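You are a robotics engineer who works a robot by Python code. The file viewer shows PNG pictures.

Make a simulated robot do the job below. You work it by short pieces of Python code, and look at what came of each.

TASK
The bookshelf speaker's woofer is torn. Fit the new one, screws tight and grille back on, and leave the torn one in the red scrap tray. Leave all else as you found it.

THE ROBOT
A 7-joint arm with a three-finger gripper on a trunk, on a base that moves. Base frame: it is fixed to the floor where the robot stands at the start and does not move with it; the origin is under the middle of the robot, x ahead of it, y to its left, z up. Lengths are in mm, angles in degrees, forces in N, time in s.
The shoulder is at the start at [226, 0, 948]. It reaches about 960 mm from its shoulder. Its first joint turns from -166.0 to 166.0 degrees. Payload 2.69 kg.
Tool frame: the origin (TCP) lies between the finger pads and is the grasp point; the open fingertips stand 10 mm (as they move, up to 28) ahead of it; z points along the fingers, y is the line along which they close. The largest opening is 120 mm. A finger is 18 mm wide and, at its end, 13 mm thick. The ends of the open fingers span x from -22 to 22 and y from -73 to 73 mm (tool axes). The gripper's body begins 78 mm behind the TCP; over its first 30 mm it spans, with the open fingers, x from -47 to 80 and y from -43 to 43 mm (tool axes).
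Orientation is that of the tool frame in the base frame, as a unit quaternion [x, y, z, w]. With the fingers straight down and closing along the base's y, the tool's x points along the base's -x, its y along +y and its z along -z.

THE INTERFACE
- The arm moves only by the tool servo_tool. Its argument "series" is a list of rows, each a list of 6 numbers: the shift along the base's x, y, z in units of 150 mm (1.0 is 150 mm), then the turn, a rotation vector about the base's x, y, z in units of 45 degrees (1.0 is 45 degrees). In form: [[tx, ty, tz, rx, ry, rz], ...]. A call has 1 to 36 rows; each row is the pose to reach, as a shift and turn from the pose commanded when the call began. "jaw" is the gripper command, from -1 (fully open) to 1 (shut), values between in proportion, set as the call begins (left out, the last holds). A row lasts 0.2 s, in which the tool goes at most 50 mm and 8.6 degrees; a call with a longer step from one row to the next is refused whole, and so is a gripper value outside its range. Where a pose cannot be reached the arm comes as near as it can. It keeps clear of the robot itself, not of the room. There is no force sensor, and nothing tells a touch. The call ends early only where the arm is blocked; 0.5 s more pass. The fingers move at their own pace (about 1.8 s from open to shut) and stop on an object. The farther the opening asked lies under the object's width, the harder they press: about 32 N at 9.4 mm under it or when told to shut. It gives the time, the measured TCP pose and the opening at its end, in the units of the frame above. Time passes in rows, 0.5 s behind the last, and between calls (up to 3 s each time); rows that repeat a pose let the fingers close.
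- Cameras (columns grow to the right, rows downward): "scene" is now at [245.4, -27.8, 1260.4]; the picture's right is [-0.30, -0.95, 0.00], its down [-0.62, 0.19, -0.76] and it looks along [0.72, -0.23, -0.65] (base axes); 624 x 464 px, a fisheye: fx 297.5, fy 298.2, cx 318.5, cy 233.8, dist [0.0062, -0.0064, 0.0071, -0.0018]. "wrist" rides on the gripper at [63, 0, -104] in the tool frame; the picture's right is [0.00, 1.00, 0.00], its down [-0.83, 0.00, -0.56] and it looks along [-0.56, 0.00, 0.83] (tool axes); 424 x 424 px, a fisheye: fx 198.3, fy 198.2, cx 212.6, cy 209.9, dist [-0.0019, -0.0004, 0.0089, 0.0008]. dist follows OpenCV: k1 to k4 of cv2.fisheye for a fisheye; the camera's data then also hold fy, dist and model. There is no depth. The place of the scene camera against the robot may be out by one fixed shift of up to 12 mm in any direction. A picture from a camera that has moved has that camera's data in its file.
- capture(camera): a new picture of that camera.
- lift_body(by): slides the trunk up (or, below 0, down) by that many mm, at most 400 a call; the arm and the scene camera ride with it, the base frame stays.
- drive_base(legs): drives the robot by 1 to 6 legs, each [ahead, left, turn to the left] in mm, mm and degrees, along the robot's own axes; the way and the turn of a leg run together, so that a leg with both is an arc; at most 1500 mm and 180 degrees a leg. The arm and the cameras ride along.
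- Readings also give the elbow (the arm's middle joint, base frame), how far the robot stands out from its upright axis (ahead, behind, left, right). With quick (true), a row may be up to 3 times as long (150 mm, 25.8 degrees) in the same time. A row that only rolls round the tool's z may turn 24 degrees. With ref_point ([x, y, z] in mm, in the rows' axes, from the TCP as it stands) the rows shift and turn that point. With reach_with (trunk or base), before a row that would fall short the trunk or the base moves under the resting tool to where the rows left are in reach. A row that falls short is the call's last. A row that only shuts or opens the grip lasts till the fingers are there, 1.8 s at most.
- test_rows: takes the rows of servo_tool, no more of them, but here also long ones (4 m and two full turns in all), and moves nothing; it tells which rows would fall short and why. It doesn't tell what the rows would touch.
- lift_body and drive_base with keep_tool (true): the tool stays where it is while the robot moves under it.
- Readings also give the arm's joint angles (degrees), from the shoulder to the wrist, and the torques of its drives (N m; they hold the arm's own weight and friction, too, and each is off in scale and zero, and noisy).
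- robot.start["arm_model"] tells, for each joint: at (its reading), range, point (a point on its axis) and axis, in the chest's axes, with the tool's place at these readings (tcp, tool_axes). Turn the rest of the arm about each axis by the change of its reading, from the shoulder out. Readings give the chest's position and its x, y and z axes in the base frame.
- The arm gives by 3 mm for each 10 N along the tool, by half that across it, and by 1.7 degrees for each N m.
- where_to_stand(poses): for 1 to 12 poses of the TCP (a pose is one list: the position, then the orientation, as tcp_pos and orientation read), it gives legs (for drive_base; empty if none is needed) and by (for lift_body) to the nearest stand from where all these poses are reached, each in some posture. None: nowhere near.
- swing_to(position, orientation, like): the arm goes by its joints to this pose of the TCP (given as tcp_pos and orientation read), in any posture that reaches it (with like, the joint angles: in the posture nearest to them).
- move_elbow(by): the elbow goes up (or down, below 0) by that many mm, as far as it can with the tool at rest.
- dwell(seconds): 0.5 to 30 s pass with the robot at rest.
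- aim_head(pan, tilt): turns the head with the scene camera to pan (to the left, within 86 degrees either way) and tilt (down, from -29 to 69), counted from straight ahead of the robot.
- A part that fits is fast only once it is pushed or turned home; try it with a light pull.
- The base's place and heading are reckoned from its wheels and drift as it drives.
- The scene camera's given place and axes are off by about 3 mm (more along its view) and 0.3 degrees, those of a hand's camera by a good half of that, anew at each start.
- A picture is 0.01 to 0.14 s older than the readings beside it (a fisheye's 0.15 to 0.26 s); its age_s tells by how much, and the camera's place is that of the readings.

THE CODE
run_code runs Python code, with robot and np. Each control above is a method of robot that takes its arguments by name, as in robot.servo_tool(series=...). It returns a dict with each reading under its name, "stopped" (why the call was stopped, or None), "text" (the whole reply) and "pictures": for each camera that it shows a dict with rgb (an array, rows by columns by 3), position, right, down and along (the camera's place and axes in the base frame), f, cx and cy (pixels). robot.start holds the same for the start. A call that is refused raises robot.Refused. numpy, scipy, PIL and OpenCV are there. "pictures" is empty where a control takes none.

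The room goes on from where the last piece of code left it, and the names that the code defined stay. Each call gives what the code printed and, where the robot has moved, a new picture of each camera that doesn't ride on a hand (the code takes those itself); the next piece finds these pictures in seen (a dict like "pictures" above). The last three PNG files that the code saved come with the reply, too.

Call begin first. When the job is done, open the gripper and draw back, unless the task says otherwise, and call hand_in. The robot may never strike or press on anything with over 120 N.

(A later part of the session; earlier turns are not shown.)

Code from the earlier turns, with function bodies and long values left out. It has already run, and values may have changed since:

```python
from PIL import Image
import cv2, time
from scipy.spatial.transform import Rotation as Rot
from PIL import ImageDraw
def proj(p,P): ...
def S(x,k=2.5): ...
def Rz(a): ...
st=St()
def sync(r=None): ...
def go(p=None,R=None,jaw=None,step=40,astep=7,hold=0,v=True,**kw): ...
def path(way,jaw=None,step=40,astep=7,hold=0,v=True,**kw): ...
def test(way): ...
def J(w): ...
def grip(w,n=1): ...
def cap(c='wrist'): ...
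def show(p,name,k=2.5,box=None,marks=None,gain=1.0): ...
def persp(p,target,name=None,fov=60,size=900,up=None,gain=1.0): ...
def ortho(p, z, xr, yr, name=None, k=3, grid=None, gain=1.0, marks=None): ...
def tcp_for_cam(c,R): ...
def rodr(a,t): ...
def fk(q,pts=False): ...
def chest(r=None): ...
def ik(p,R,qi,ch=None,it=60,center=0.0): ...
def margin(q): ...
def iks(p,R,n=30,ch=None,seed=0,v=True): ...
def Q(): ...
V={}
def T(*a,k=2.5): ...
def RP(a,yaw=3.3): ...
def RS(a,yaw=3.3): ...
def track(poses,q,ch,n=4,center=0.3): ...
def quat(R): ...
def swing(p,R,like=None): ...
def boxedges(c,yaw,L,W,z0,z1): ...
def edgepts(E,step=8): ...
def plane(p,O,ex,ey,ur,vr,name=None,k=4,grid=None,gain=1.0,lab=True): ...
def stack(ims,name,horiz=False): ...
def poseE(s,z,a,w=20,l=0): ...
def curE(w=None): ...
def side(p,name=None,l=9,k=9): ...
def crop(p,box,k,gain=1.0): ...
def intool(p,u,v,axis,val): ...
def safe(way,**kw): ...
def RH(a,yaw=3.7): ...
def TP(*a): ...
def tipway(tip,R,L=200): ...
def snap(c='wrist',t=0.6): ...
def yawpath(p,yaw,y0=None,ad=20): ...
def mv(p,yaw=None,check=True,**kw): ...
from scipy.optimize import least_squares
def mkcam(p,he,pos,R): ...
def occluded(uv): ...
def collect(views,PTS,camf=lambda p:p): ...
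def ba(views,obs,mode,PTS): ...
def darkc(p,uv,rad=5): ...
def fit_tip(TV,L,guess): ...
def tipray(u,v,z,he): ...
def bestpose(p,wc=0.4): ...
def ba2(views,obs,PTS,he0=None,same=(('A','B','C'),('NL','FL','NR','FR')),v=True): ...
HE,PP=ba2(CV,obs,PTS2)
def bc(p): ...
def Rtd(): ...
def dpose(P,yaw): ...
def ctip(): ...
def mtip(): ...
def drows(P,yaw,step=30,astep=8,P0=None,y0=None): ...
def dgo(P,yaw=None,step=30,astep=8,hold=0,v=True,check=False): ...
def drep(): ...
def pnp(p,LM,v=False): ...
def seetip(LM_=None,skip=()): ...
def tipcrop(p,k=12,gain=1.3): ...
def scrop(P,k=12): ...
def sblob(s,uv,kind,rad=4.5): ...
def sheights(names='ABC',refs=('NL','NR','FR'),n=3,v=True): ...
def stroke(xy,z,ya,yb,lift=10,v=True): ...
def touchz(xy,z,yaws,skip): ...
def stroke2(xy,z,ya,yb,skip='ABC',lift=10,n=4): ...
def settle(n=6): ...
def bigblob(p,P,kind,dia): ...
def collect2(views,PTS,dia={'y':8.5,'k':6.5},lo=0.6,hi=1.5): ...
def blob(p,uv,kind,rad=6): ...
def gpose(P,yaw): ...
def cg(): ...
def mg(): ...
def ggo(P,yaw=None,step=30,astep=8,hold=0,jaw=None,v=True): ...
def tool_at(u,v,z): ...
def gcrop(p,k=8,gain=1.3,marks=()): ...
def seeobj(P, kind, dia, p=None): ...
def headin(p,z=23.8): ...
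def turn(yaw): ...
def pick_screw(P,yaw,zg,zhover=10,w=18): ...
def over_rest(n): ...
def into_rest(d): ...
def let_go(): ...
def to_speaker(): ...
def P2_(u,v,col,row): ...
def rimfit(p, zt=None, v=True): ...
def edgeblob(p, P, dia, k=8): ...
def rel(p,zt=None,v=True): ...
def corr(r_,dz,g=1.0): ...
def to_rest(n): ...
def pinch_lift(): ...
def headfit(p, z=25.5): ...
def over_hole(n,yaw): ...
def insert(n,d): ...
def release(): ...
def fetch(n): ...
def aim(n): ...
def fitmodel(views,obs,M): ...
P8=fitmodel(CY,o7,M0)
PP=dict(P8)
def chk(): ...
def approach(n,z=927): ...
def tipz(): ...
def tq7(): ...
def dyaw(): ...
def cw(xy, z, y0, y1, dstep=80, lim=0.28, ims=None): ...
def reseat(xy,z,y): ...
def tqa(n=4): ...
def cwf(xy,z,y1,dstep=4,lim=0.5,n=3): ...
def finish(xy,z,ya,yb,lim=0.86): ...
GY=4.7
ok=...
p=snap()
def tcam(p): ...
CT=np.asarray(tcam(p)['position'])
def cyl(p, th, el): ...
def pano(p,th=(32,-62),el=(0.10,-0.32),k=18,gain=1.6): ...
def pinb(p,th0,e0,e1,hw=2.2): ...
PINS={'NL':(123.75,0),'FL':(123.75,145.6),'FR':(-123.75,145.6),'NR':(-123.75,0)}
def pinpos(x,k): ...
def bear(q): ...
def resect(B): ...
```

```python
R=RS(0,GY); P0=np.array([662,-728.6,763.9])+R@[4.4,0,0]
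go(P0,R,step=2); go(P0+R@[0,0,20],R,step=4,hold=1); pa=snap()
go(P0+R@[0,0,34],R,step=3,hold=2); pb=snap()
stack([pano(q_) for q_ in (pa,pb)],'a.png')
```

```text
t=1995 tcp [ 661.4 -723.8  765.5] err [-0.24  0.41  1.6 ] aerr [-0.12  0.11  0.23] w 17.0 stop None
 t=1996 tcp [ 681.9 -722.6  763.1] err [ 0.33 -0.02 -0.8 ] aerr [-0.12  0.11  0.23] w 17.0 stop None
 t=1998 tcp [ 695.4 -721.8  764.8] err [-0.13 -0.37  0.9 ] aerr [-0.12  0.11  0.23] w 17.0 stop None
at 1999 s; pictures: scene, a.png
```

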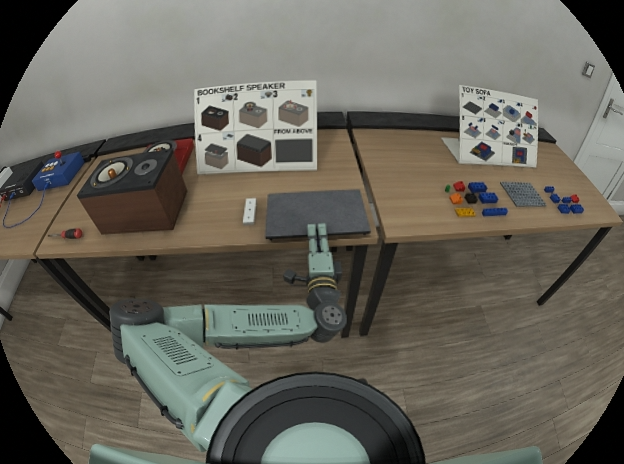

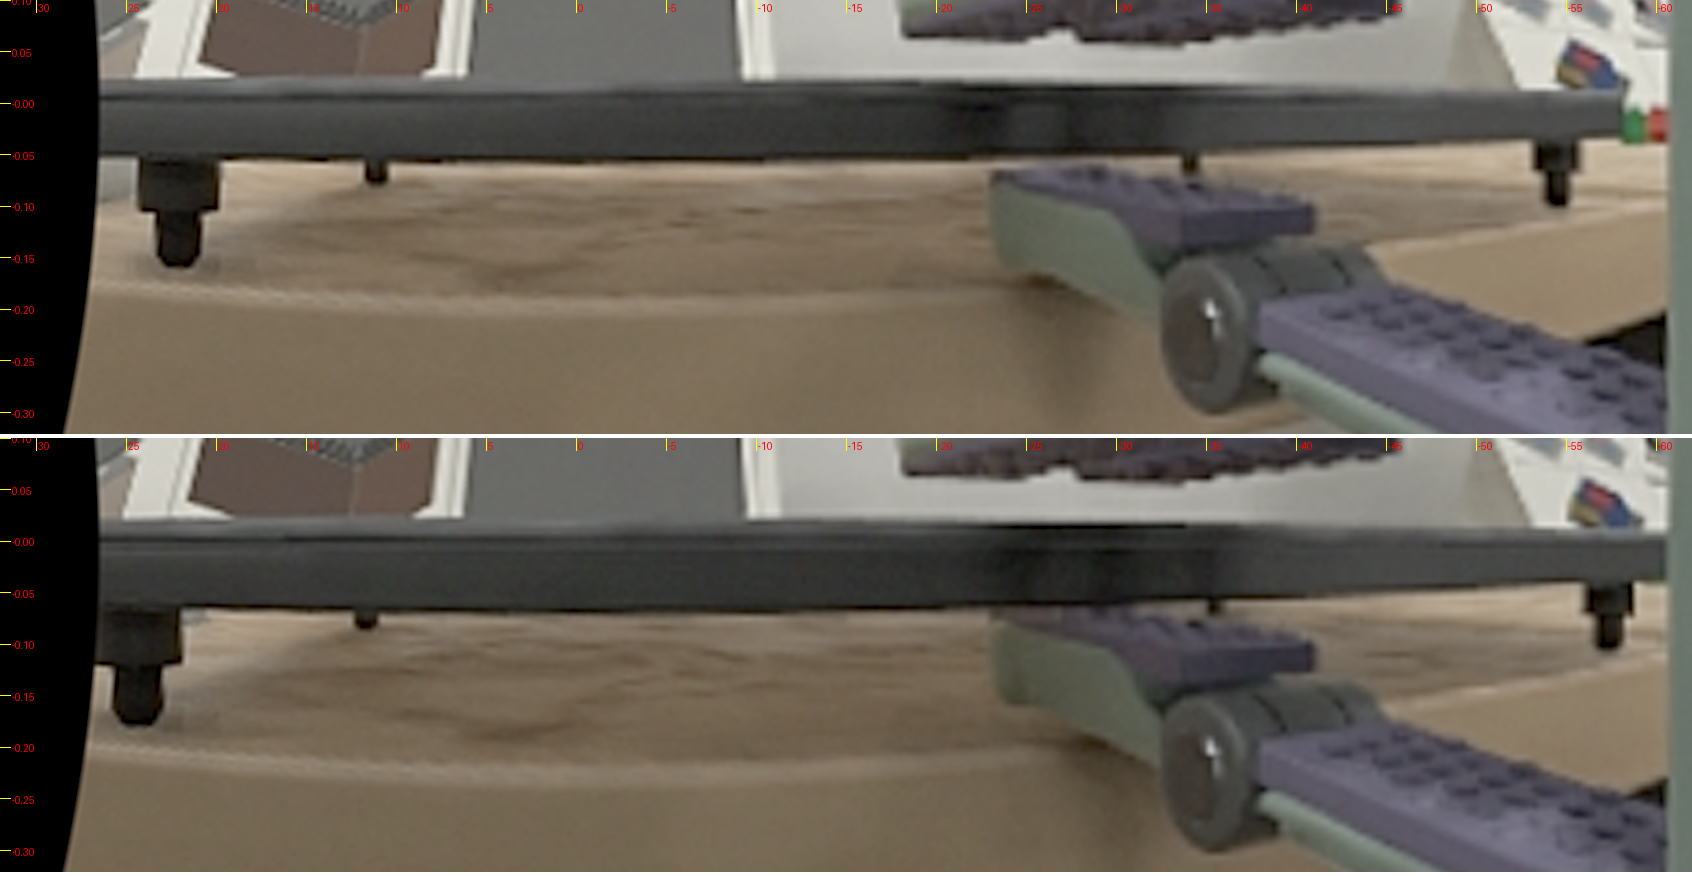

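```python
go(jaw=1,hold=2); pa=snap()
go(st.cp+[0,0,10],step=2,hold=1); go(st.cp+[0,0,40],step=6,hold=2); pb=snap(); V['q4']=pb
stack([pano(q_) for q_ in (pa,pb)],'a.png')
```

```text
t=2000 tcp [ 695.3 -721.7  764.7] err [-0.23 -0.27  0.8 ] aerr [-0.06  0.17  0.29] w 11.2 stop None
 t=2002 tcp [ 695.4 -721.   773.2] err [-0.13  0.43 -0.7 ] aerr [-0.06  0.17  0.29] w 11.2 stop None
 t=2004 tcp [ 695.9 -720.   814.4] err [0.37 1.43 0.5 ] aerr [-0.06  0.17  0.29] w 11.2 stop None
at 2005 s; pictures: scene, a.png
```

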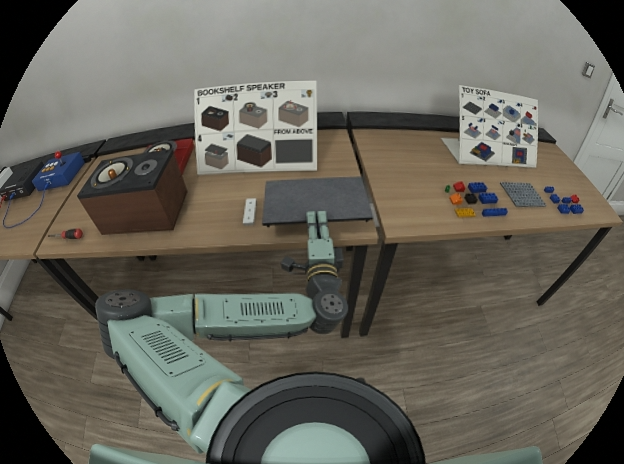

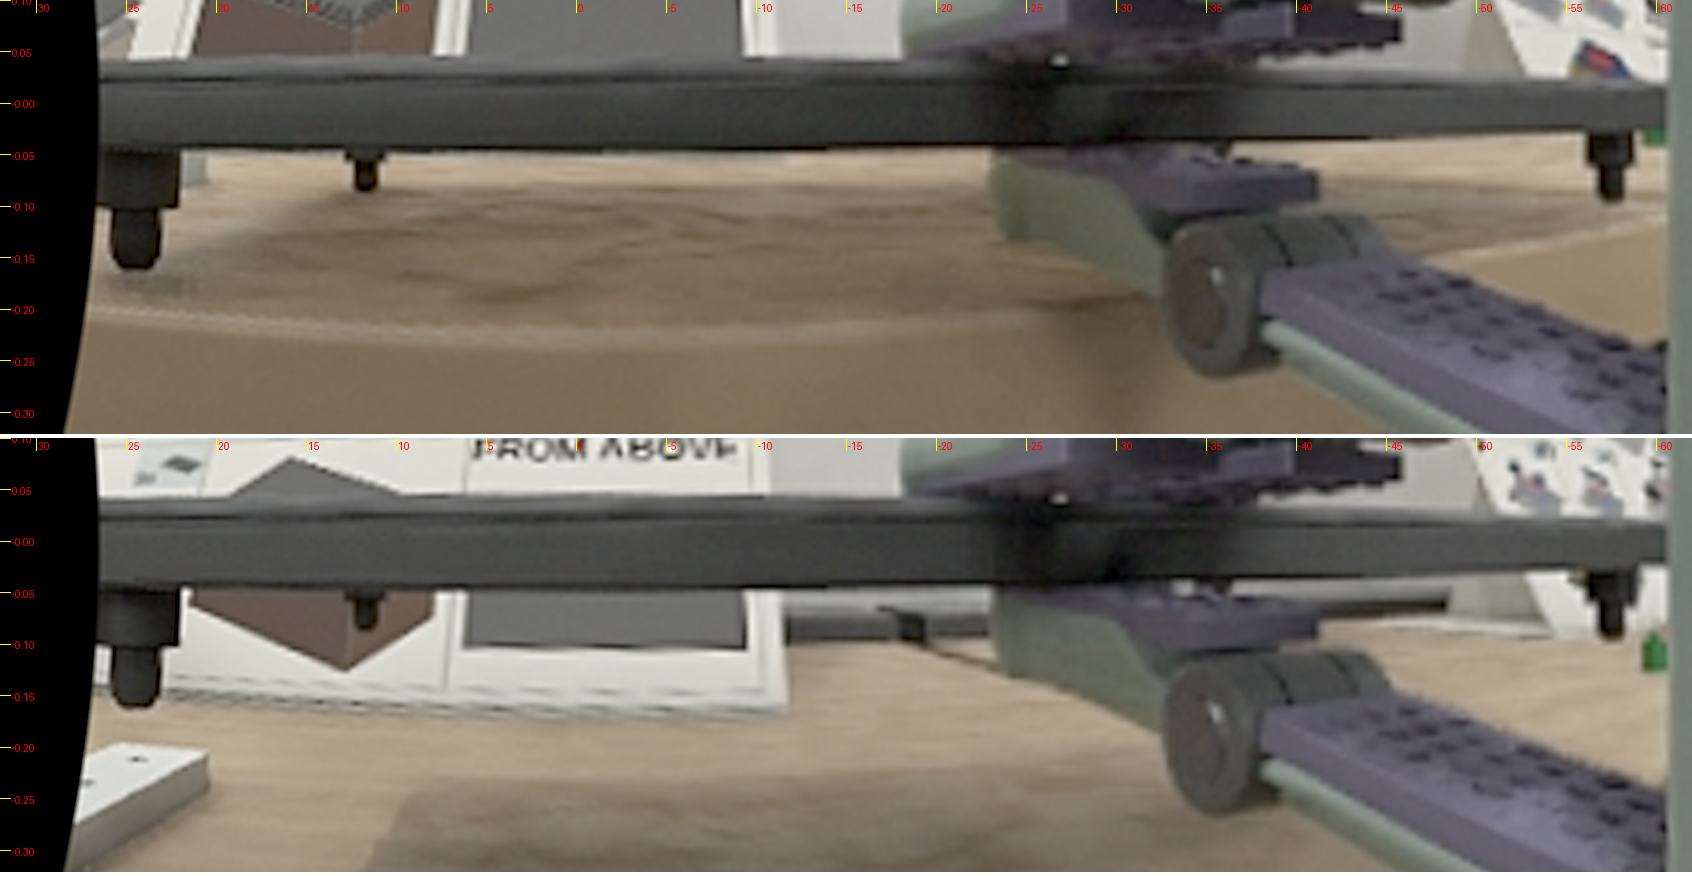

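```python
ok=safe([([725,-719,880],RS(0,GY)),([745,-718,990],RS(0,GY))],step=15,hold=1); print(ok,Q())
if ok:
    r=robot.drive_base(legs=[[-12,550,0]]); sync(r); print(r['robot x, y, heading'],r['stopped'],st.cp,Q())
    p=snap(); V['q5']=p
    stack([pano(p,el=(0.1,-0.7))],'a.png')
```

```text
t=2008 tcp [ 745.2 -718.3  991.3] err [ 0.2 -0.3  1.3] aerr [-0.06  0.17  0.29] w 11.2 stop None
True [-65.5  93.   99.2 137.6   6.7 -76.5  -8.7]
[-62.1, -178.0, 1.1] None [ 723.9 -159.1  990.8] [-65.7  93.   99.2 137.5   6.7 -76.3  -8.7]
at 2013 s; pictures: scene, a.png
```

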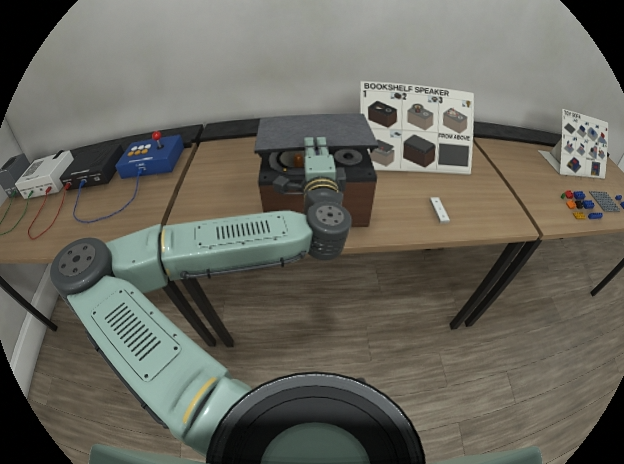

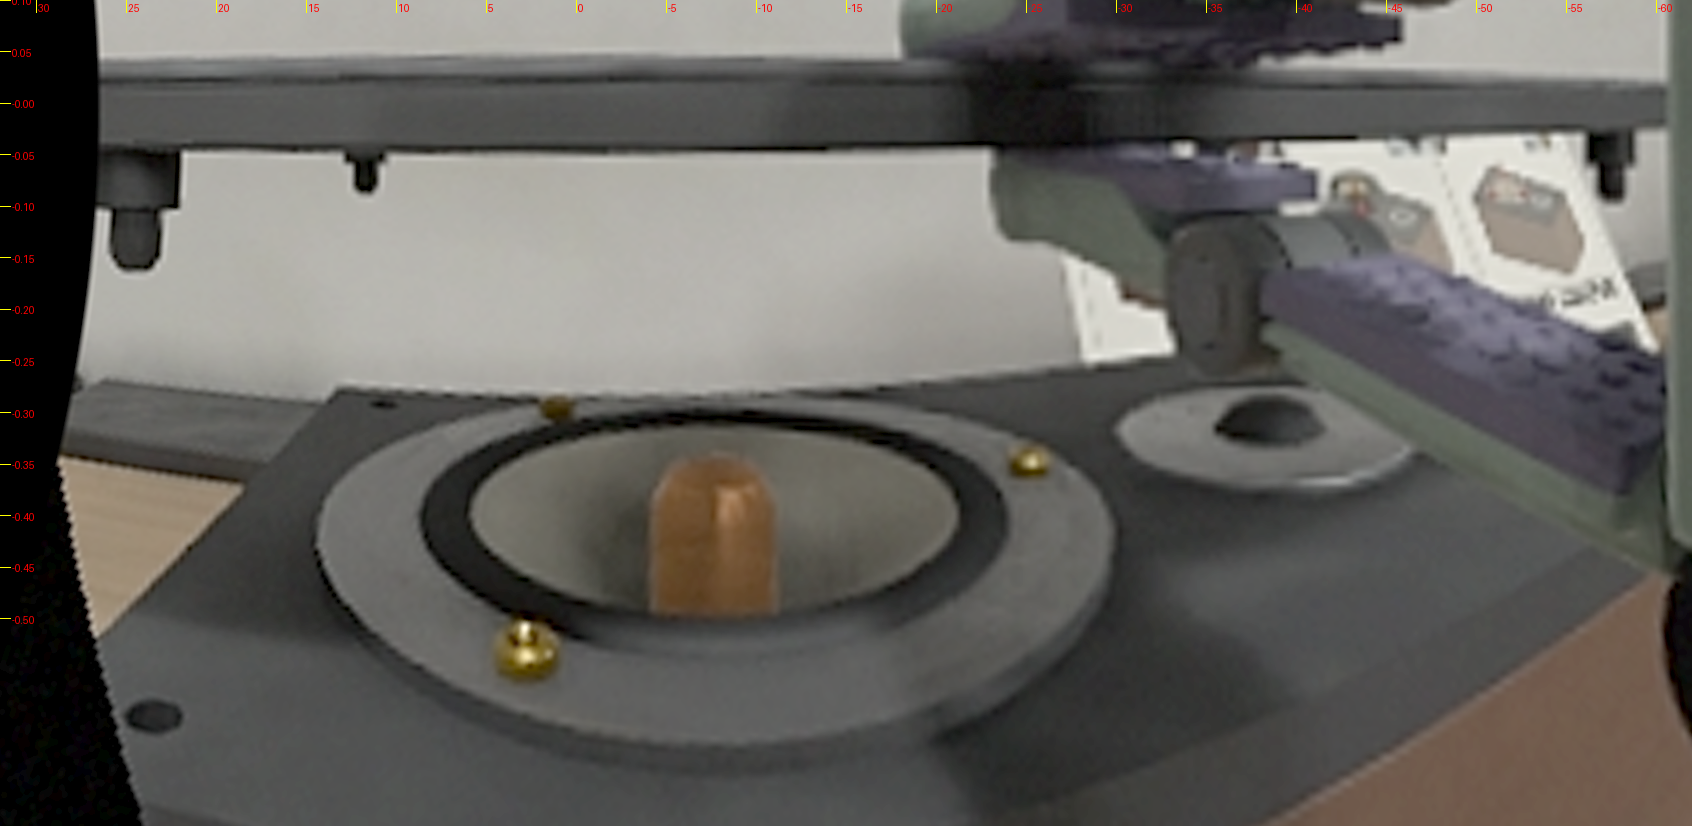

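```python
print(P8); print(PP)
R=RS(0,5.0); GV=[]
for P in ([700,-145,1045],[690,-175,1020],[680,-135,1000]):
    assert safe([(P,R)],step=12,hold=2); GV.append(snap())
stack([crop(q_,(0,0,260,330),2.2,1.6) for q_ in GV],'a.png',True); print(Q())
```

```text
{'A': array([753.17, -83.41, 918.8 ]), 'B': array([864.5 , -75.58, 918.8 ]), 'C': array([ 815.67, -175.96,  918.8 ]), 'NL': array([732.78, -38.07, 909.98]), 'FL': array([878.14, -27.79, 910.01]), 'NR': array([ 750.39, -285.01,  910.06]), 'FR': array([ 895.62, -275.08,  909.95])}
{'A': array([753.17, -83.41, 915.4 ]), 'B': array([864.5 , -75.58, 915.4 ]), 'C': array([ 815.67, -175.96,  915.4 ]), 'NL': array([732.78, -38.07, 909.98]), 'FL': array([878.14, -27.79, 910.01]), 'NR': array([ 750.39, -285.01,  910.06]), 'FR': array([ 895.62, -275.08,  909.95])}
 t=2015 tcp [ 700.2 -143.4 1045.2] err [0.2 1.6 0.2] aerr [ 0.06 -0.17 -0.01] w 10.8 stop None
 t=2018 tcp [ 690.3 -174.  1019.9] err [ 0.3  1.  -0.1] aerr [-0.17  0.05  0.1 ] w 10.8 stop None
 t=2019 tcp [ 680.3 -134.4  999.4] err [ 0.3  0.6 -0.6] aerr [-0.17 -0.06 -0.02] w 10.8 stop None
[-74.4  93.8  99.5 145.2   7.9 -74.9  -8.9]
at 2020 s; pictures: scene, a.png
```

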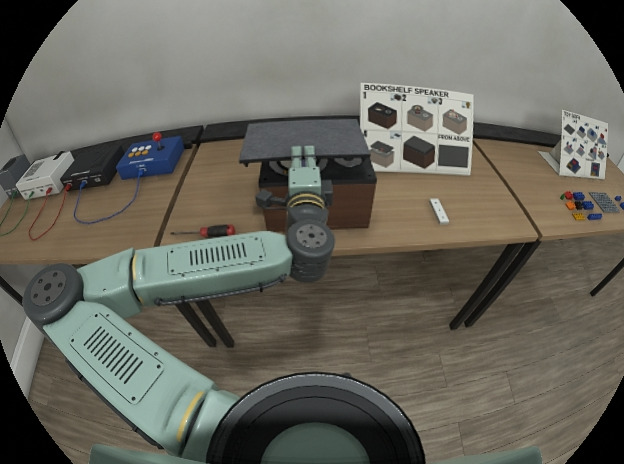

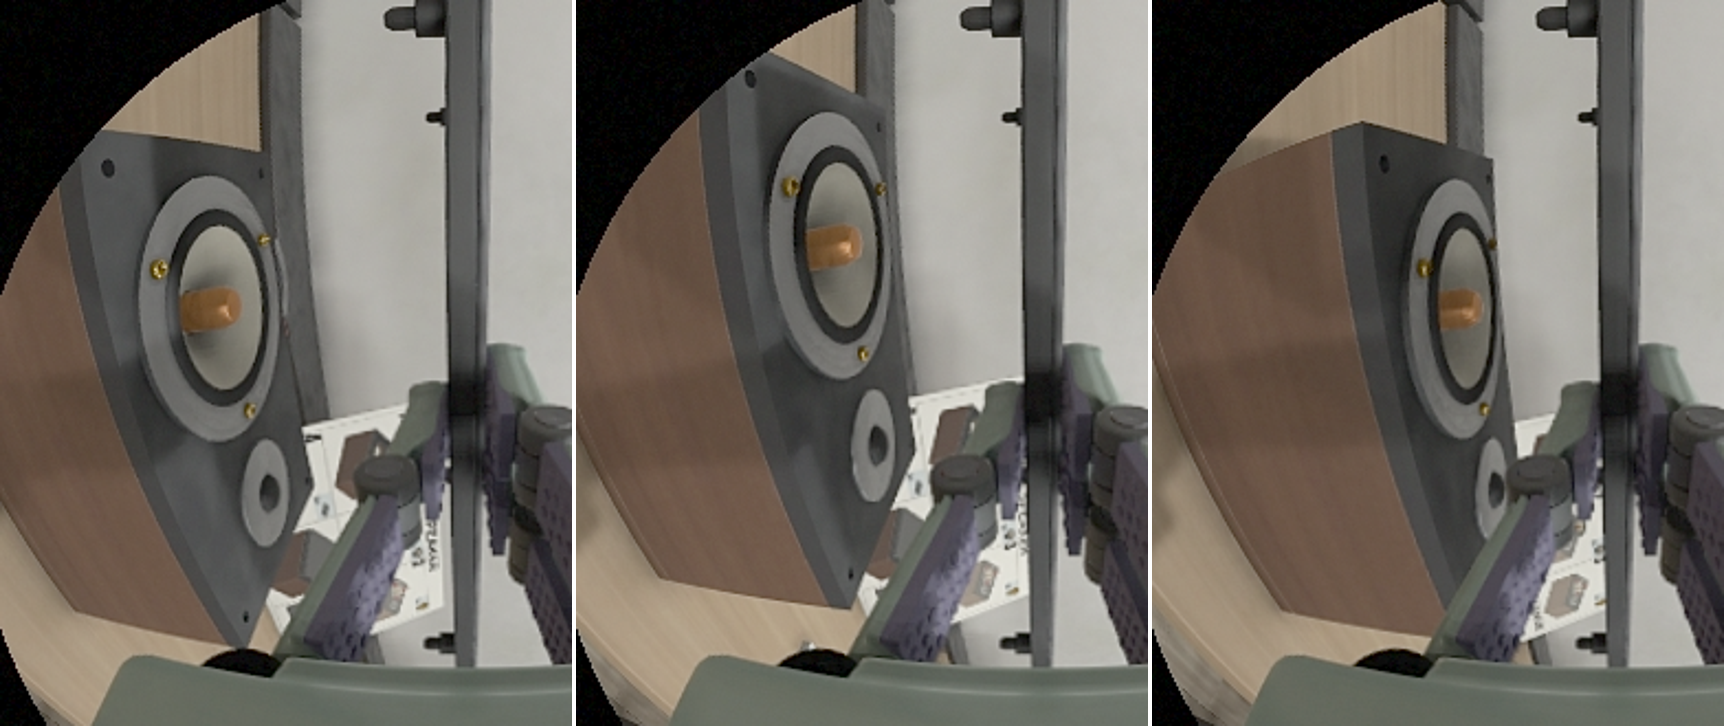

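```python
g0={(0,'NL'):(108,168),(0,'FL'):(261,174),(0,'NR'):(245,617),(1,'NL'):(174,78),(1,'FL'):(303,127),(1,'NR'):(275,573),(2,'NL'):(232,163),(2,'FL'):(336,178),
    (0,'A'):(158,269),(0,'B'):(264,240),(0,'C'):(250,411),(1,'A'):(214,187),(1,'B'):(305,189),(1,'C'):(288,354),(2,'A'):(272,267),(2,'C'):(333,409)}
obs=[]
for (i,n),uv in g0.items():
    b=blob(GV[i],(S(uv[0],2.2),S(uv[1],2.2)),'y' if n in 'ABC' else 'k',rad=5.5 if n in ('A','NL') else (4 if n in 'BC' else 3))
    if b: obs.append((i,n,b[0],b[1]))
    else: print('miss',i,n)
MM={k:np.array(v,float) for k,v in PP.items()}
for k in 'ABC': MM[k][2]=916.3
PS=fitmodel(GV,[o for o in obs if o[1] not in 'ABC'],MM); print({k:np.round(v,1) for k,v in PS.items()})
PS2=fitmodel(GV,obs,MM); print({k:np.round(v,1) for k,v in PS2.items()})
for i,n,u,v in obs: print(i,n,np.round(proj(bc(GV[i]),PS2[n])-[u,v],2),end='; ')
def seegrille(p):
    m={'NL':pinb(p,24.5,-0.115,-0.14,2.3),'FL':pinb(p,11.7,-0.062,-0.076,1.5),'NR':pinb(p,-57.5,-0.068,-0.082,1.5)}
    print({k:np.round(v,2) for k,v in m.items()}); return resect({k:v[0] for k,v in m.items()})
print()
GX=np.mean([seegrille(q_) for q_ in GV+[V['q5']]],0)
```

```text
Traceback (most recent call last):
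  File "code157", line 5, in <module>
    b=blob(GV[i],(S(uv[0],2.2),S(uv[1],2.2)),'y' if n in 'ABC' else 'k',rad=5.5 if n in ('A','NL') else (4 if n in 'BC' else 3))
  File "code73", line 7, in blob
    sub=a[y0-r:y0+r+1,x0-r:x0+r+1]; yy,xx=np.mgrid[y0-r:y0+r+1,x0-r:x0+r+1]
        ~^^^^^^^^^^^^^^^^^^^^^^^^^
TypeError: slice indices must be integers or None or have an __index__ method
at 2020 s; pictures: none, as the robot has not moved
```

```python
obs=[]
for (i,n),uv in g0.items():
    b=blob(GV[i],(S(uv[0],2.2),S(uv[1],2.2)),'y' if n in 'ABC' else 'k',rad=6 if n in ('A','NL') else (4 if n in 'BC' else 3))
    if b: obs.append((i,n,b[0],b[1]))
    else: print('miss',i,n)
MM={k:np.array(v,float) for k,v in PP.items()}
for k in 'ABC': MM[k][2]=916.3
PS=fitmodel(GV,[o for o in obs if o[1] not in 'ABC'],MM); print({k:np.round(v,1) for k,v in PS.items()})
PS2=fitmodel(GV,obs,MM); print({k:np.round(v,1) for k,v in PS2.items()})
for i,n,u,v in obs: print(i,n,np.round(proj(bc(GV[i]),PS2[n])-[u,v],2),end='; ')
def seegrille(p):
    m={'NL':pinb(p,24.5,-0.115,-0.14,2.3),'FL':pinb(p,11.7,-0.062,-0.076,1.5),'NR':pinb(p,-57.5,-0.068,-0.082,1.5)}
    print({k:np.round(v,2) for k,v in m.items()}); return resect({k:v[0] for k,v in m.items()})
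print()
GX=np.mean([seegrille(q_) for q_ in GV+[V['q5']]],0)
```

```text
shift [ 0.34 -0.11  0.26] rms px 0.06
{'A': array([753.4, -83.8, 916.3]), 'B': array([864.7, -75.5, 916.3]), 'C': array([ 816.3, -176.1,  916.3]), 'NL': array([732.8, -38.5, 910. ]), 'FL': array([878.1, -27.6, 910. ]), 'NR': array([ 751.5, -285.4,  910.1]), 'FR': array([ 896.7, -274.8,  909.9])}
shift [ 0.4  -0.13  0.31] rms px 0.20
{'A': array([753.4, -83.8, 916.3]), 'B': array([864.7, -75.4, 916.3]), 'C': array([ 816.4, -176.1,  916.3]), 'NL': array([732.8, -38.6, 910. ]), 'FL': array([878.1, -27.6, 910. ]), 'NR': array([ 751.7, -285.5,  910.1]), 'FR': array([ 896.9, -274.7,  909.9])}
0 NL [-0.29 -0.43]; 0 FL [-0.15 -0.25]; 0 NR [ 0.08 -0.33]; 1 NL [0.03 0.54]; 1 FL [0.18 0.14]; 1 NR [ 0.13 -0.12]; 2 NL [-0.5   0.45]; 2 FL [-0.38  0.36]; 0 A [ 0.15 -0.46]; 0 B [ 0.16 -0.04]; 0 C [0.46 0.13]; 1 A [ 0.82 -0.04]; 1 B [0.53 0.21]; 1 C [0.68 0.25]; 2 A [-0.06  0.34]; 2 C [-0.19  0.33]; 
{'NL': array([23.5 ,  1.01]), 'FL': array([11.69,  1.42]), 'NR': array([-57.45,   1.63])}
grille in tool: x -7.00 z 18.55 yaw 1.10 res [ 0.  0. -0.] sd/0.04deg [0.24 0.22 0.12]
{'NL': array([23.48,  0.96]), 'FL': array([11.69,  1.42]), 'NR': array([-57.45,   1.63])}
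grille in tool: x -7.08 z 18.55 yaw 1.13 res [ 0.  0. -0.] sd/0.04deg [0.24 0.22 0.12]
{'NL': array([23.49,  0.99]), 'FL': array([11.69,  1.42]), 'NR': array([-57.45,   1.63])}
grille in tool: x -7.03 z 18.55 yaw 1.11 res [ 0.  0. -0.] sd/0.04deg [0.24 0.22 0.12]
{'NL': array([23.48,  0.97]), 'FL': array([11.69,  1.42]), 'NR': array([-57.45,   1.63])}
grille in tool: x -7.06 z 18.55 yaw 1.12 res [ 0. -0. -0.] sd/0.04deg [0.24 0.22 0.12]
at 2020 s; pictures: none, as the robot has not moved
```

```python
def pinb(p,th0,e0,e1,hw=2.2):
    t=np.arange(th0-hw,th0+hw,0.02); g=cyl(p,t,np.linspace(e0,e1,9)).astype(float).mean((0,2))
    i0=len(t)//2; lo=np.median(g[i0-20:i0+20]); out=[]
    for s in (-1,1):
        seg=g[i0::s]; hi=np.max(seg); th=(lo+hi)/2; j=np.argmax(seg>th)
        f=(th-seg[j-1])/(seg[j]-seg[j-1]); out.append(t[i0]+s*(j-1+f)*0.02)
    return np.mean(out),out[1]-out[0]
GX=np.mean([seegrille(q_) for q_ in GV+[V['q5']]],0)
def pintip(p,k,GX):
    q=pinpos(GX,k); th=bear(q); rg=np.hypot(q[0]-CT[0],q[1]-CT[2]); e0=-22.5/rg
    e=np.arange(e0+0.02,e0-0.025,-0.0005); g=cyl(p,np.linspace(th-0.25,th+0.25,5),e).astype(float).mean((1,2))
    lo=np.median(g[:15]); hi=g.max(); j=np.argmax(g>(lo+hi)/2); return e[j]*rg+CT[1]
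PY={k:np.mean([pintip(q_,k,GX) for q_ in GV+[V['q5']]]) for k in ('NL','FL','NR')}; print(PY)
def gtarget(PS,GX,PY,h):
    A=np.array([[pinpos(GX,k)[0],y_,pinpos(GX,k)[1]] for k,y_ in list(PY.items())+[('FR',PY['FL']+PY['NR']-PY['NL'])]])
    B=np.array([PS[k] for k in ('NL','FL','NR','FR')])+[0,0,h]
    R_,e=Rot.align_vectors(B-B.mean(0),A-A.mean(0)); R_=R_.as_matrix(); return B.mean(0)-R_@A.mean(0),R_
Pt,Rt=gtarget(PS,GX,PY,0); print(Pt,np.degrees(Rot.from_matrix(Rt@RS(0,0).T).as_rotvec()))
```

```text
{'NL': array([24.48,  2.99]), 'FL': array([11.69,  1.42]), 'NR': array([-57.46,   1.65])}
grille in tool: x -3.18 z 18.83 yaw -0.16 res [-0. -0.  0.] sd/0.04deg [0.26 0.22 0.13]
{'NL': array([24.48,  3.  ]), 'FL': array([11.69,  1.42]), 'NR': array([-57.46,   1.66])}
grille in tool: x -3.18 z 18.83 yaw -0.16 res [-0. -0.  0.] sd/0.04deg [0.26 0.22 0.13]
{'NL': array([24.48,  2.99]), 'FL': array([11.69,  1.42]), 'NR': array([-57.46,   1.66])}
grille in tool: x -3.19 z 18.83 yaw -0.16 res [-0. -0.  0.] sd/0.04deg [0.26 0.22 0.13]
{'NL': array([24.48,  2.99]), 'FL': array([11.69,  1.42]), 'NR': array([-57.46,   1.66])}
grille in tool: x -3.18 z 18.83 yaw -0.16 res [-0. -0.  0.] sd/0.04deg [0.26 0.22 0.13]
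{'NL': np.float64(-21.388789364696315), 'FL': np.float64(-23.473431049446713), 'NR': np.float64(-21.33955450509526)}
[ 722.86 -160.36  931.12] [ 0.04 -0.8   4.46]
at 2020 s; pictures: none, as the robot has not moved
```

```python
assert safe([(Pt+[0,0,45],Rt),(Pt+[0,0,25],Rt)],step=8,hold=2); pa=snap()
assert safe([(Pt+[0,0,10],Rt)],step=3,hold=2); pb=snap()
def pano2(p,k=18,el=(0.06,-0.42),th=(32,-62),gain=1.9):
    # panorama about the true vertical, with the pegs' bearings marked
    im=pano(p,th,el,k,gain); d=ImageDraw.Draw(im,'RGBA'); pos,R=bestpose(p); dn=R.T@[0,0,-1]
    for kk in PY:
        q=pinpos(GX,kk); q3=np.array([q[0],PY[kk],q[1]]); h=(pos+R@q3)[2]-910
        for s,col in ((h,(255,0,0,255)),):
            w=q3+dn*s; b=bear((w[0],w[2])); e=(w[1]-CT[1])/np.hypot(w[0]-CT[0],w[2]-CT[2]); u=(th[0]-b)*k; v=(el[0]-e)/np.radians(1/k)
            d.line([u,v+8,u,v+22],fill=col); d.line([u,v-22,u,v-8],fill=col); d.line([u+35,v,u+45,v],fill=col)
    return im
stack([pano2(q_) for q_ in (pa,pb)],'a.png'); print(bestpose(pb)[0]-Pt)
```

```text
t=2022 tcp [ 722.7 -160.9  956.5] err [-0.16 -0.54  0.38] aerr [-0.16  0.22  0.01] w 10.8 stop None
 t=2024 tcp [ 722.7 -160.2  940.9] err [-0.16  0.16 -0.22] aerr [-0.16  0.22  0.01] w 10.8 stop None
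[0.03 0.38 9.78]
at 2025 s; pictures: scene, a.png
```

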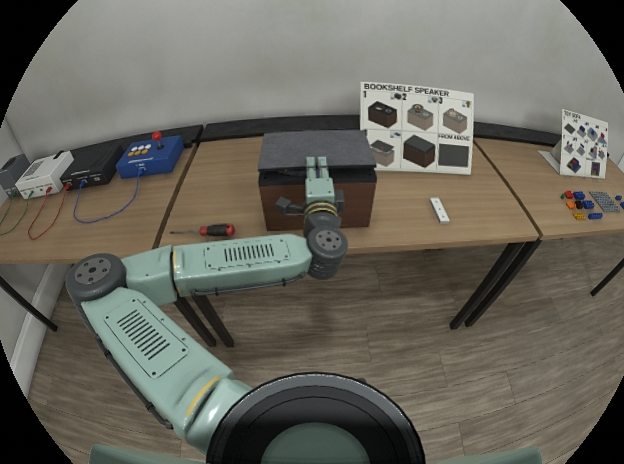

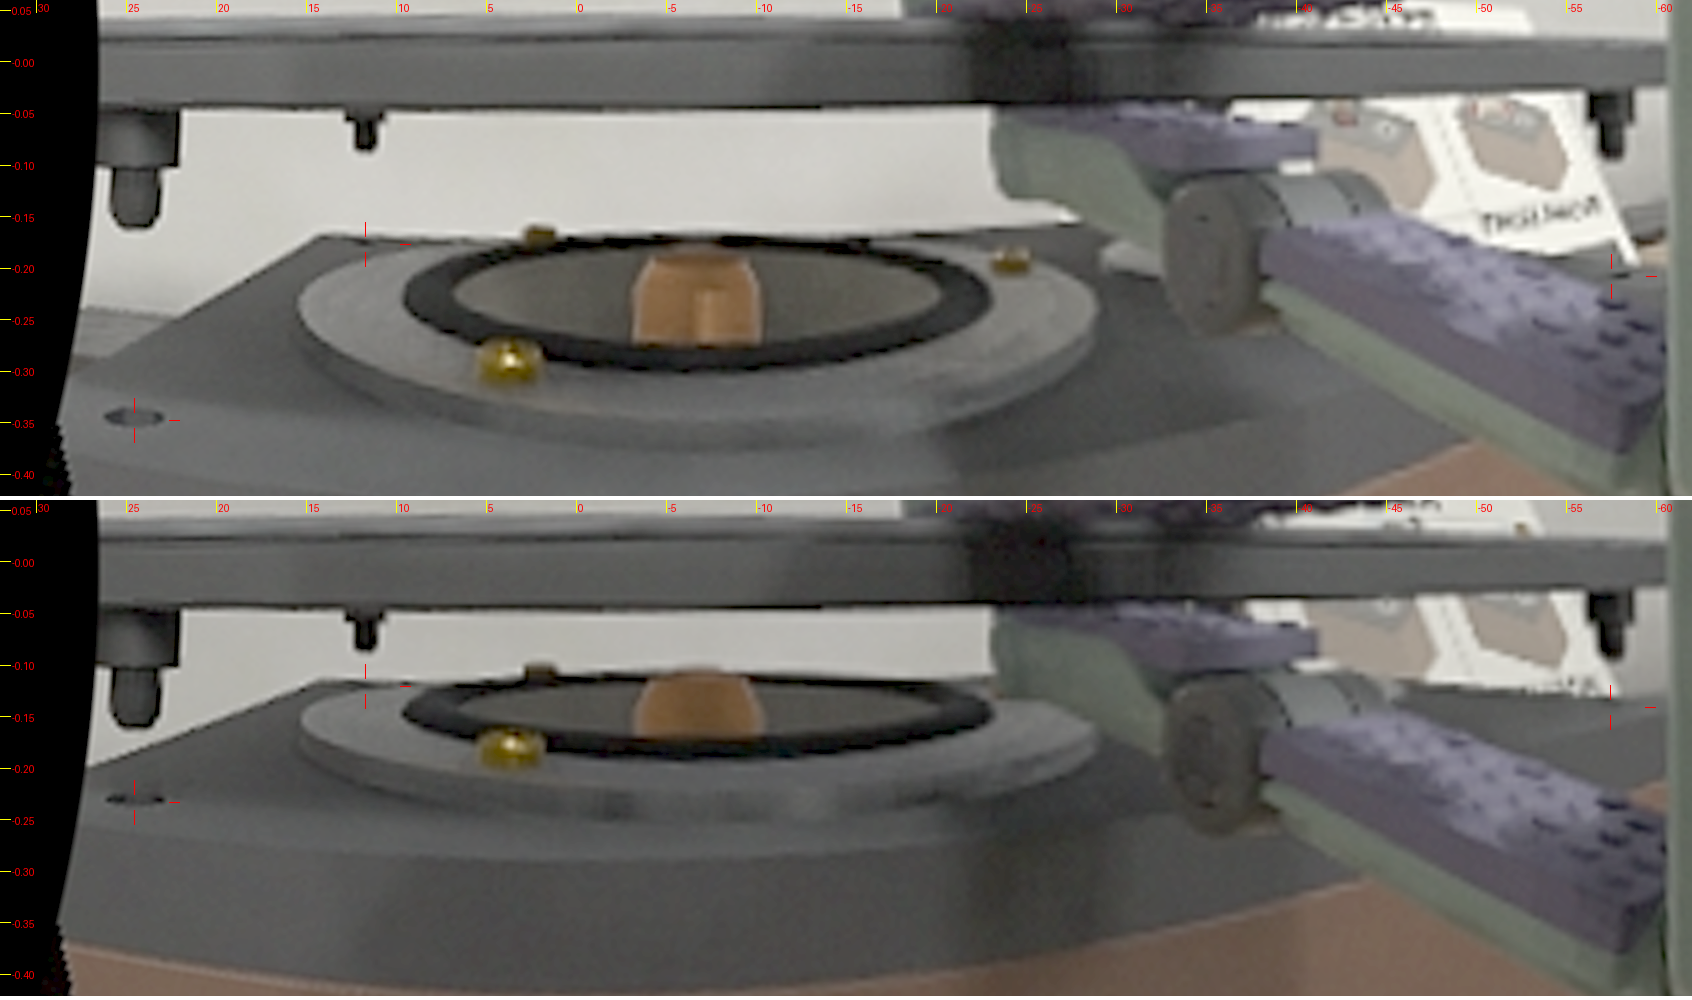

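```python
ps=[]
for h in (18,22,26):
    go(Pt+[0,0,h],Rt,step=4,hold=2,v=False); ps.append(snap())
def z3(p,k=50):
    ims=[]
    for th,el in (((28,21),(-0.10,-0.38)),((15,8),(-0.03,-0.22)),((-54,-61),(-0.04,-0.24))):
        ims.append(pano2(p,k,el,th,2.0))
    return stack(ims,None,True)
# average several frames at rest to cut the grain
def avg(n=6):
    p=snap(); a=p['rgb'].astype(float)
    for i in range(n-1): a+=cap('wrist')['rgb']
    p['rgb']=np.round(a/n).astype(np.uint8); return p
go(Pt+[0,0,23],Rt,step=4,hold=2,v=False); pa=avg(); z3(pa,60).save('a.png')
stack([pano2(q_,60,(-0.15,-0.24),(-54,-61),2.2) for q_ in ps+[pa]],'b.png',True)
```

```text
at 2031 s; pictures: scene, a.png, b.png
```

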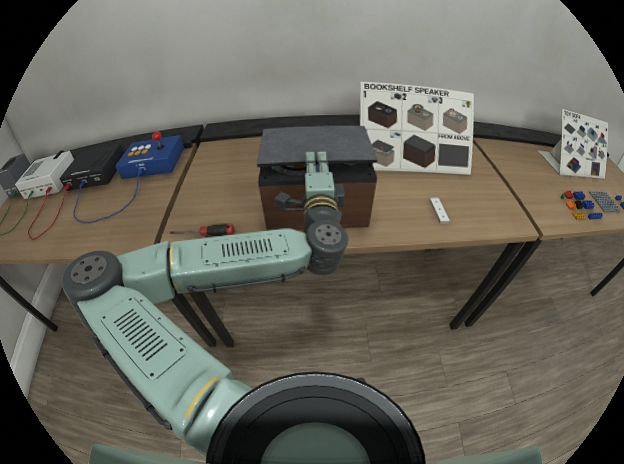

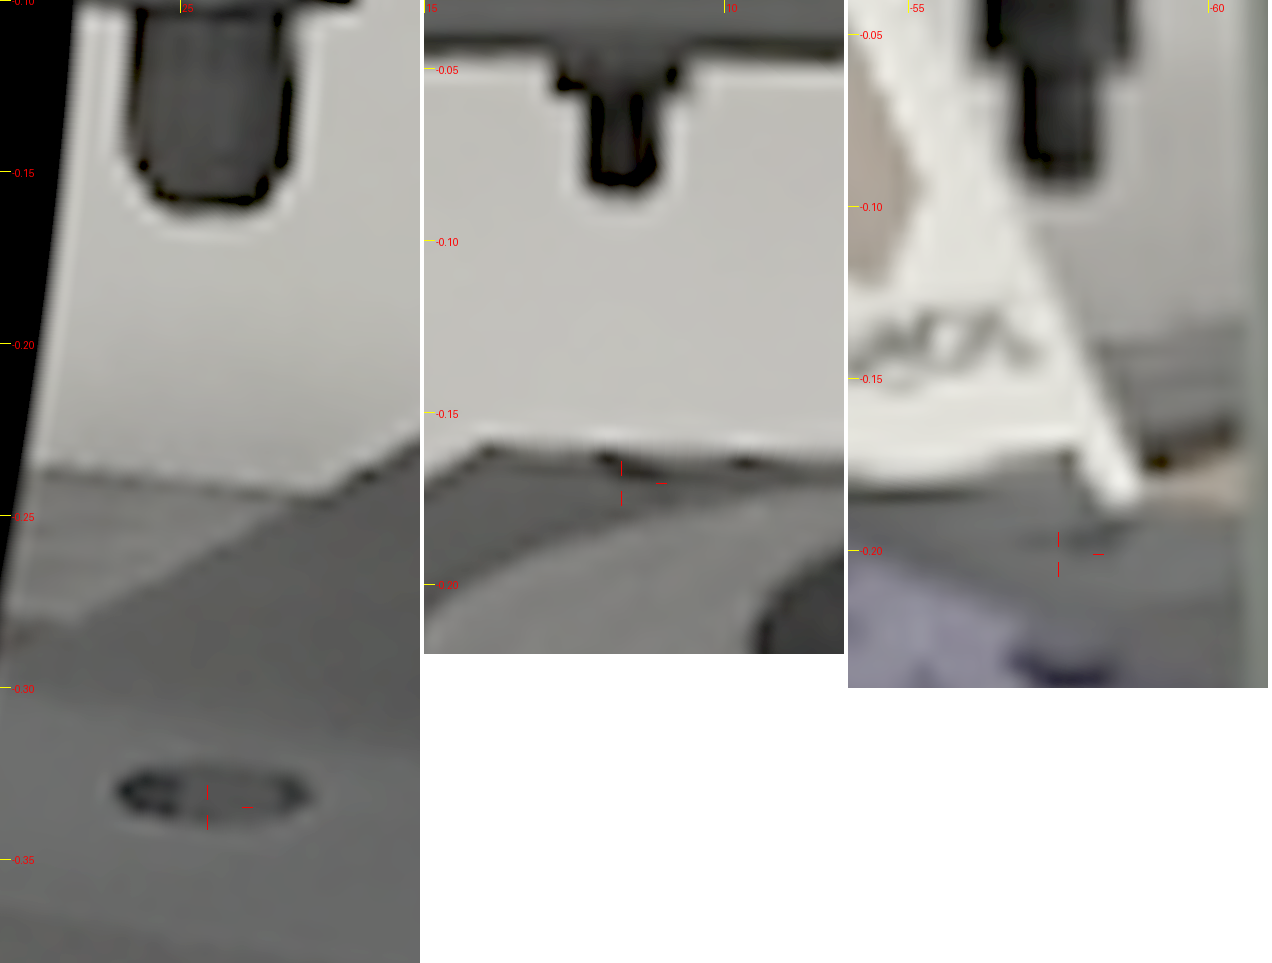

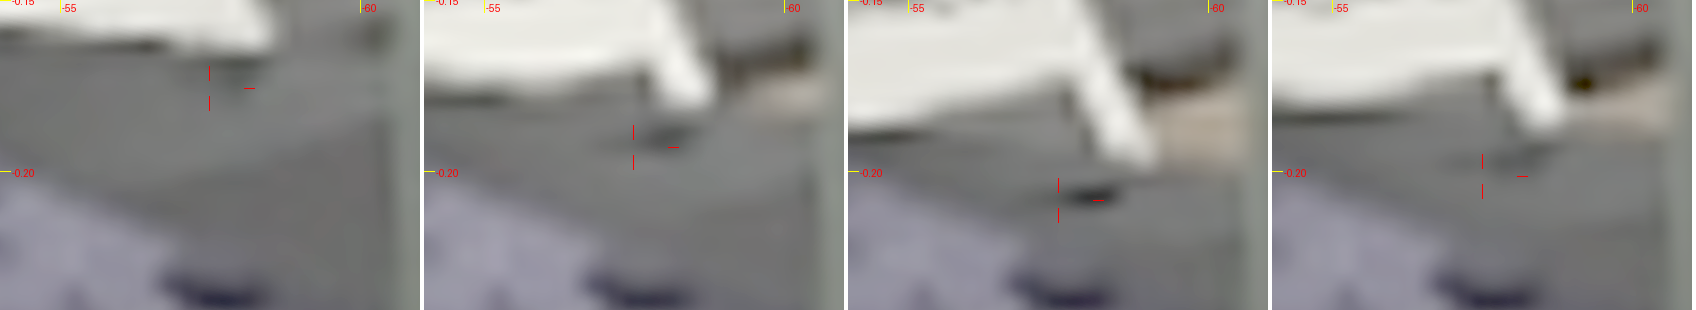

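```python
Rt=Rz(-0.17)@Rt; Pt=Pt+[-0.2,-0.3,0]
go(Pt+[0,0,8],Rt,step=3,hold=1,v=False); ps=[]
for h in (3,0.5,-1.5):
    go(Pt+[0,0,h],Rt,step=1,hold=2,v=False); p=snap(); ps.append(p); print(h,np.round(bestpose(p,0)[0]-Pt,1),st.r['joint torques'],p['w'])
stack([pano(q_,el=(0.06,-0.26),gain=1.9) for q_ in ps],'a.png')
```

```text
3 [1.7 0.3 2.8] [0.49, 17.47, -7.42, 4.41, 2.01, -0.33, 0.07] 10.8
0.5 [ 0.5 -0.7 -0.2] [0.2, 17.42, -7.87, 4.61, 2.04, -0.26, 0.05] 10.8
-1.5 [ 0.9  1.1 -1.7] [0.72, 16.21, -6.74, 3.95, 1.15, -0.04, 0.08] 10.8
at 2037 s; pictures: scene, a.png
```

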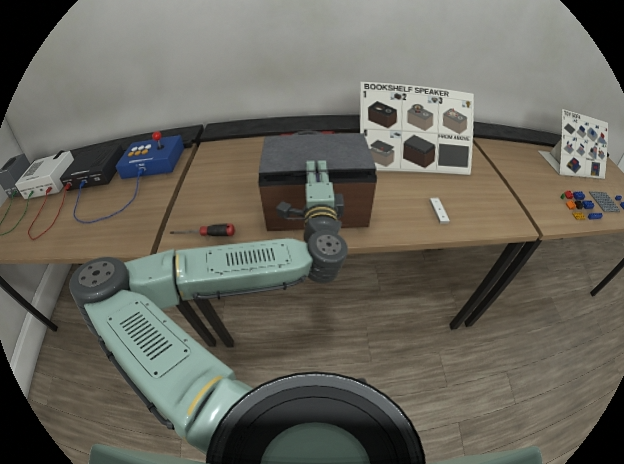

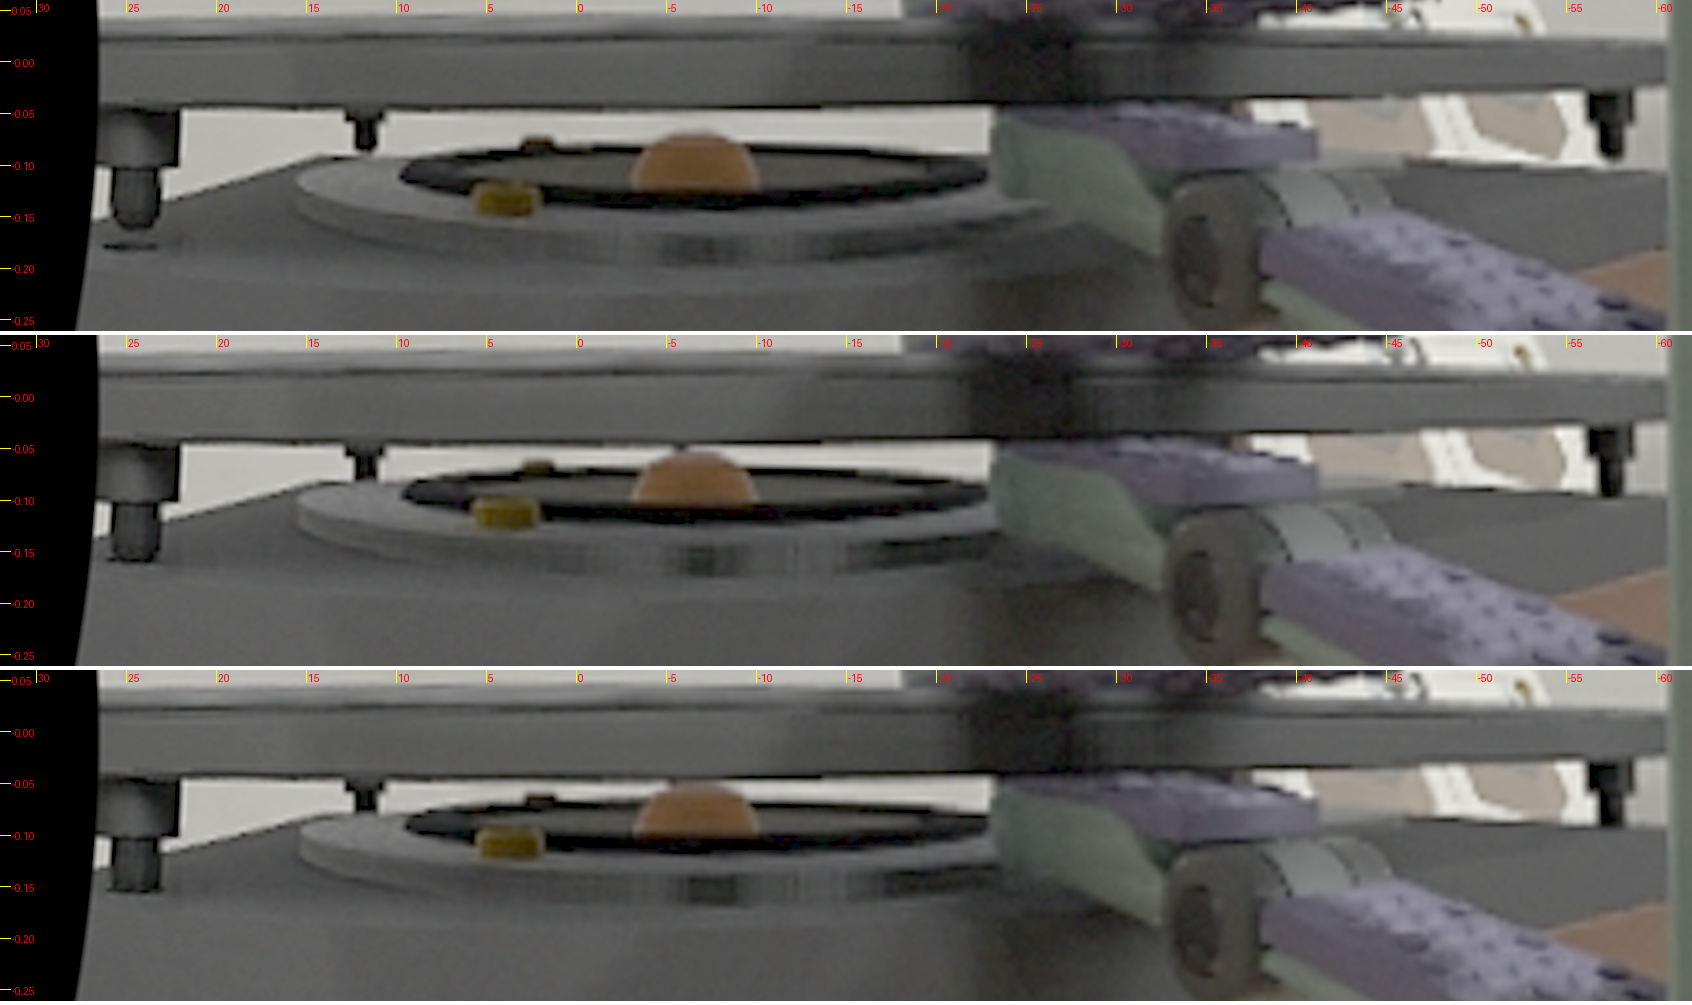

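```python
def z4(p,k=50):
    return stack([pano(p,th,el,k,2.2) for th,el in (((28,20),(-0.03,-0.19)),((15,8),(-0.03,-0.19)),((-20,-36),(-0.03,-0.19)),((-54,-61),(-0.03,-0.19)))],None,True)
pa=avg(4)
go(Pt+[0,0,-3.5],Rt,step=1,hold=2,v=False); pb=avg(4); print(np.round(bestpose(pb,0)[0]-Pt,1),st.r['joint torques'],pb['w'])
stack([z4(ps[0],45),z4(pa,45),z4(pb,45)],'a.png')
```

```text
[ 1.   1.  -1.5] [0.03, 14.72, -5.09, 4.34, -0.28, 0.01, 0.11] 10.8
at 2040 s; pictures: scene, a.png
```

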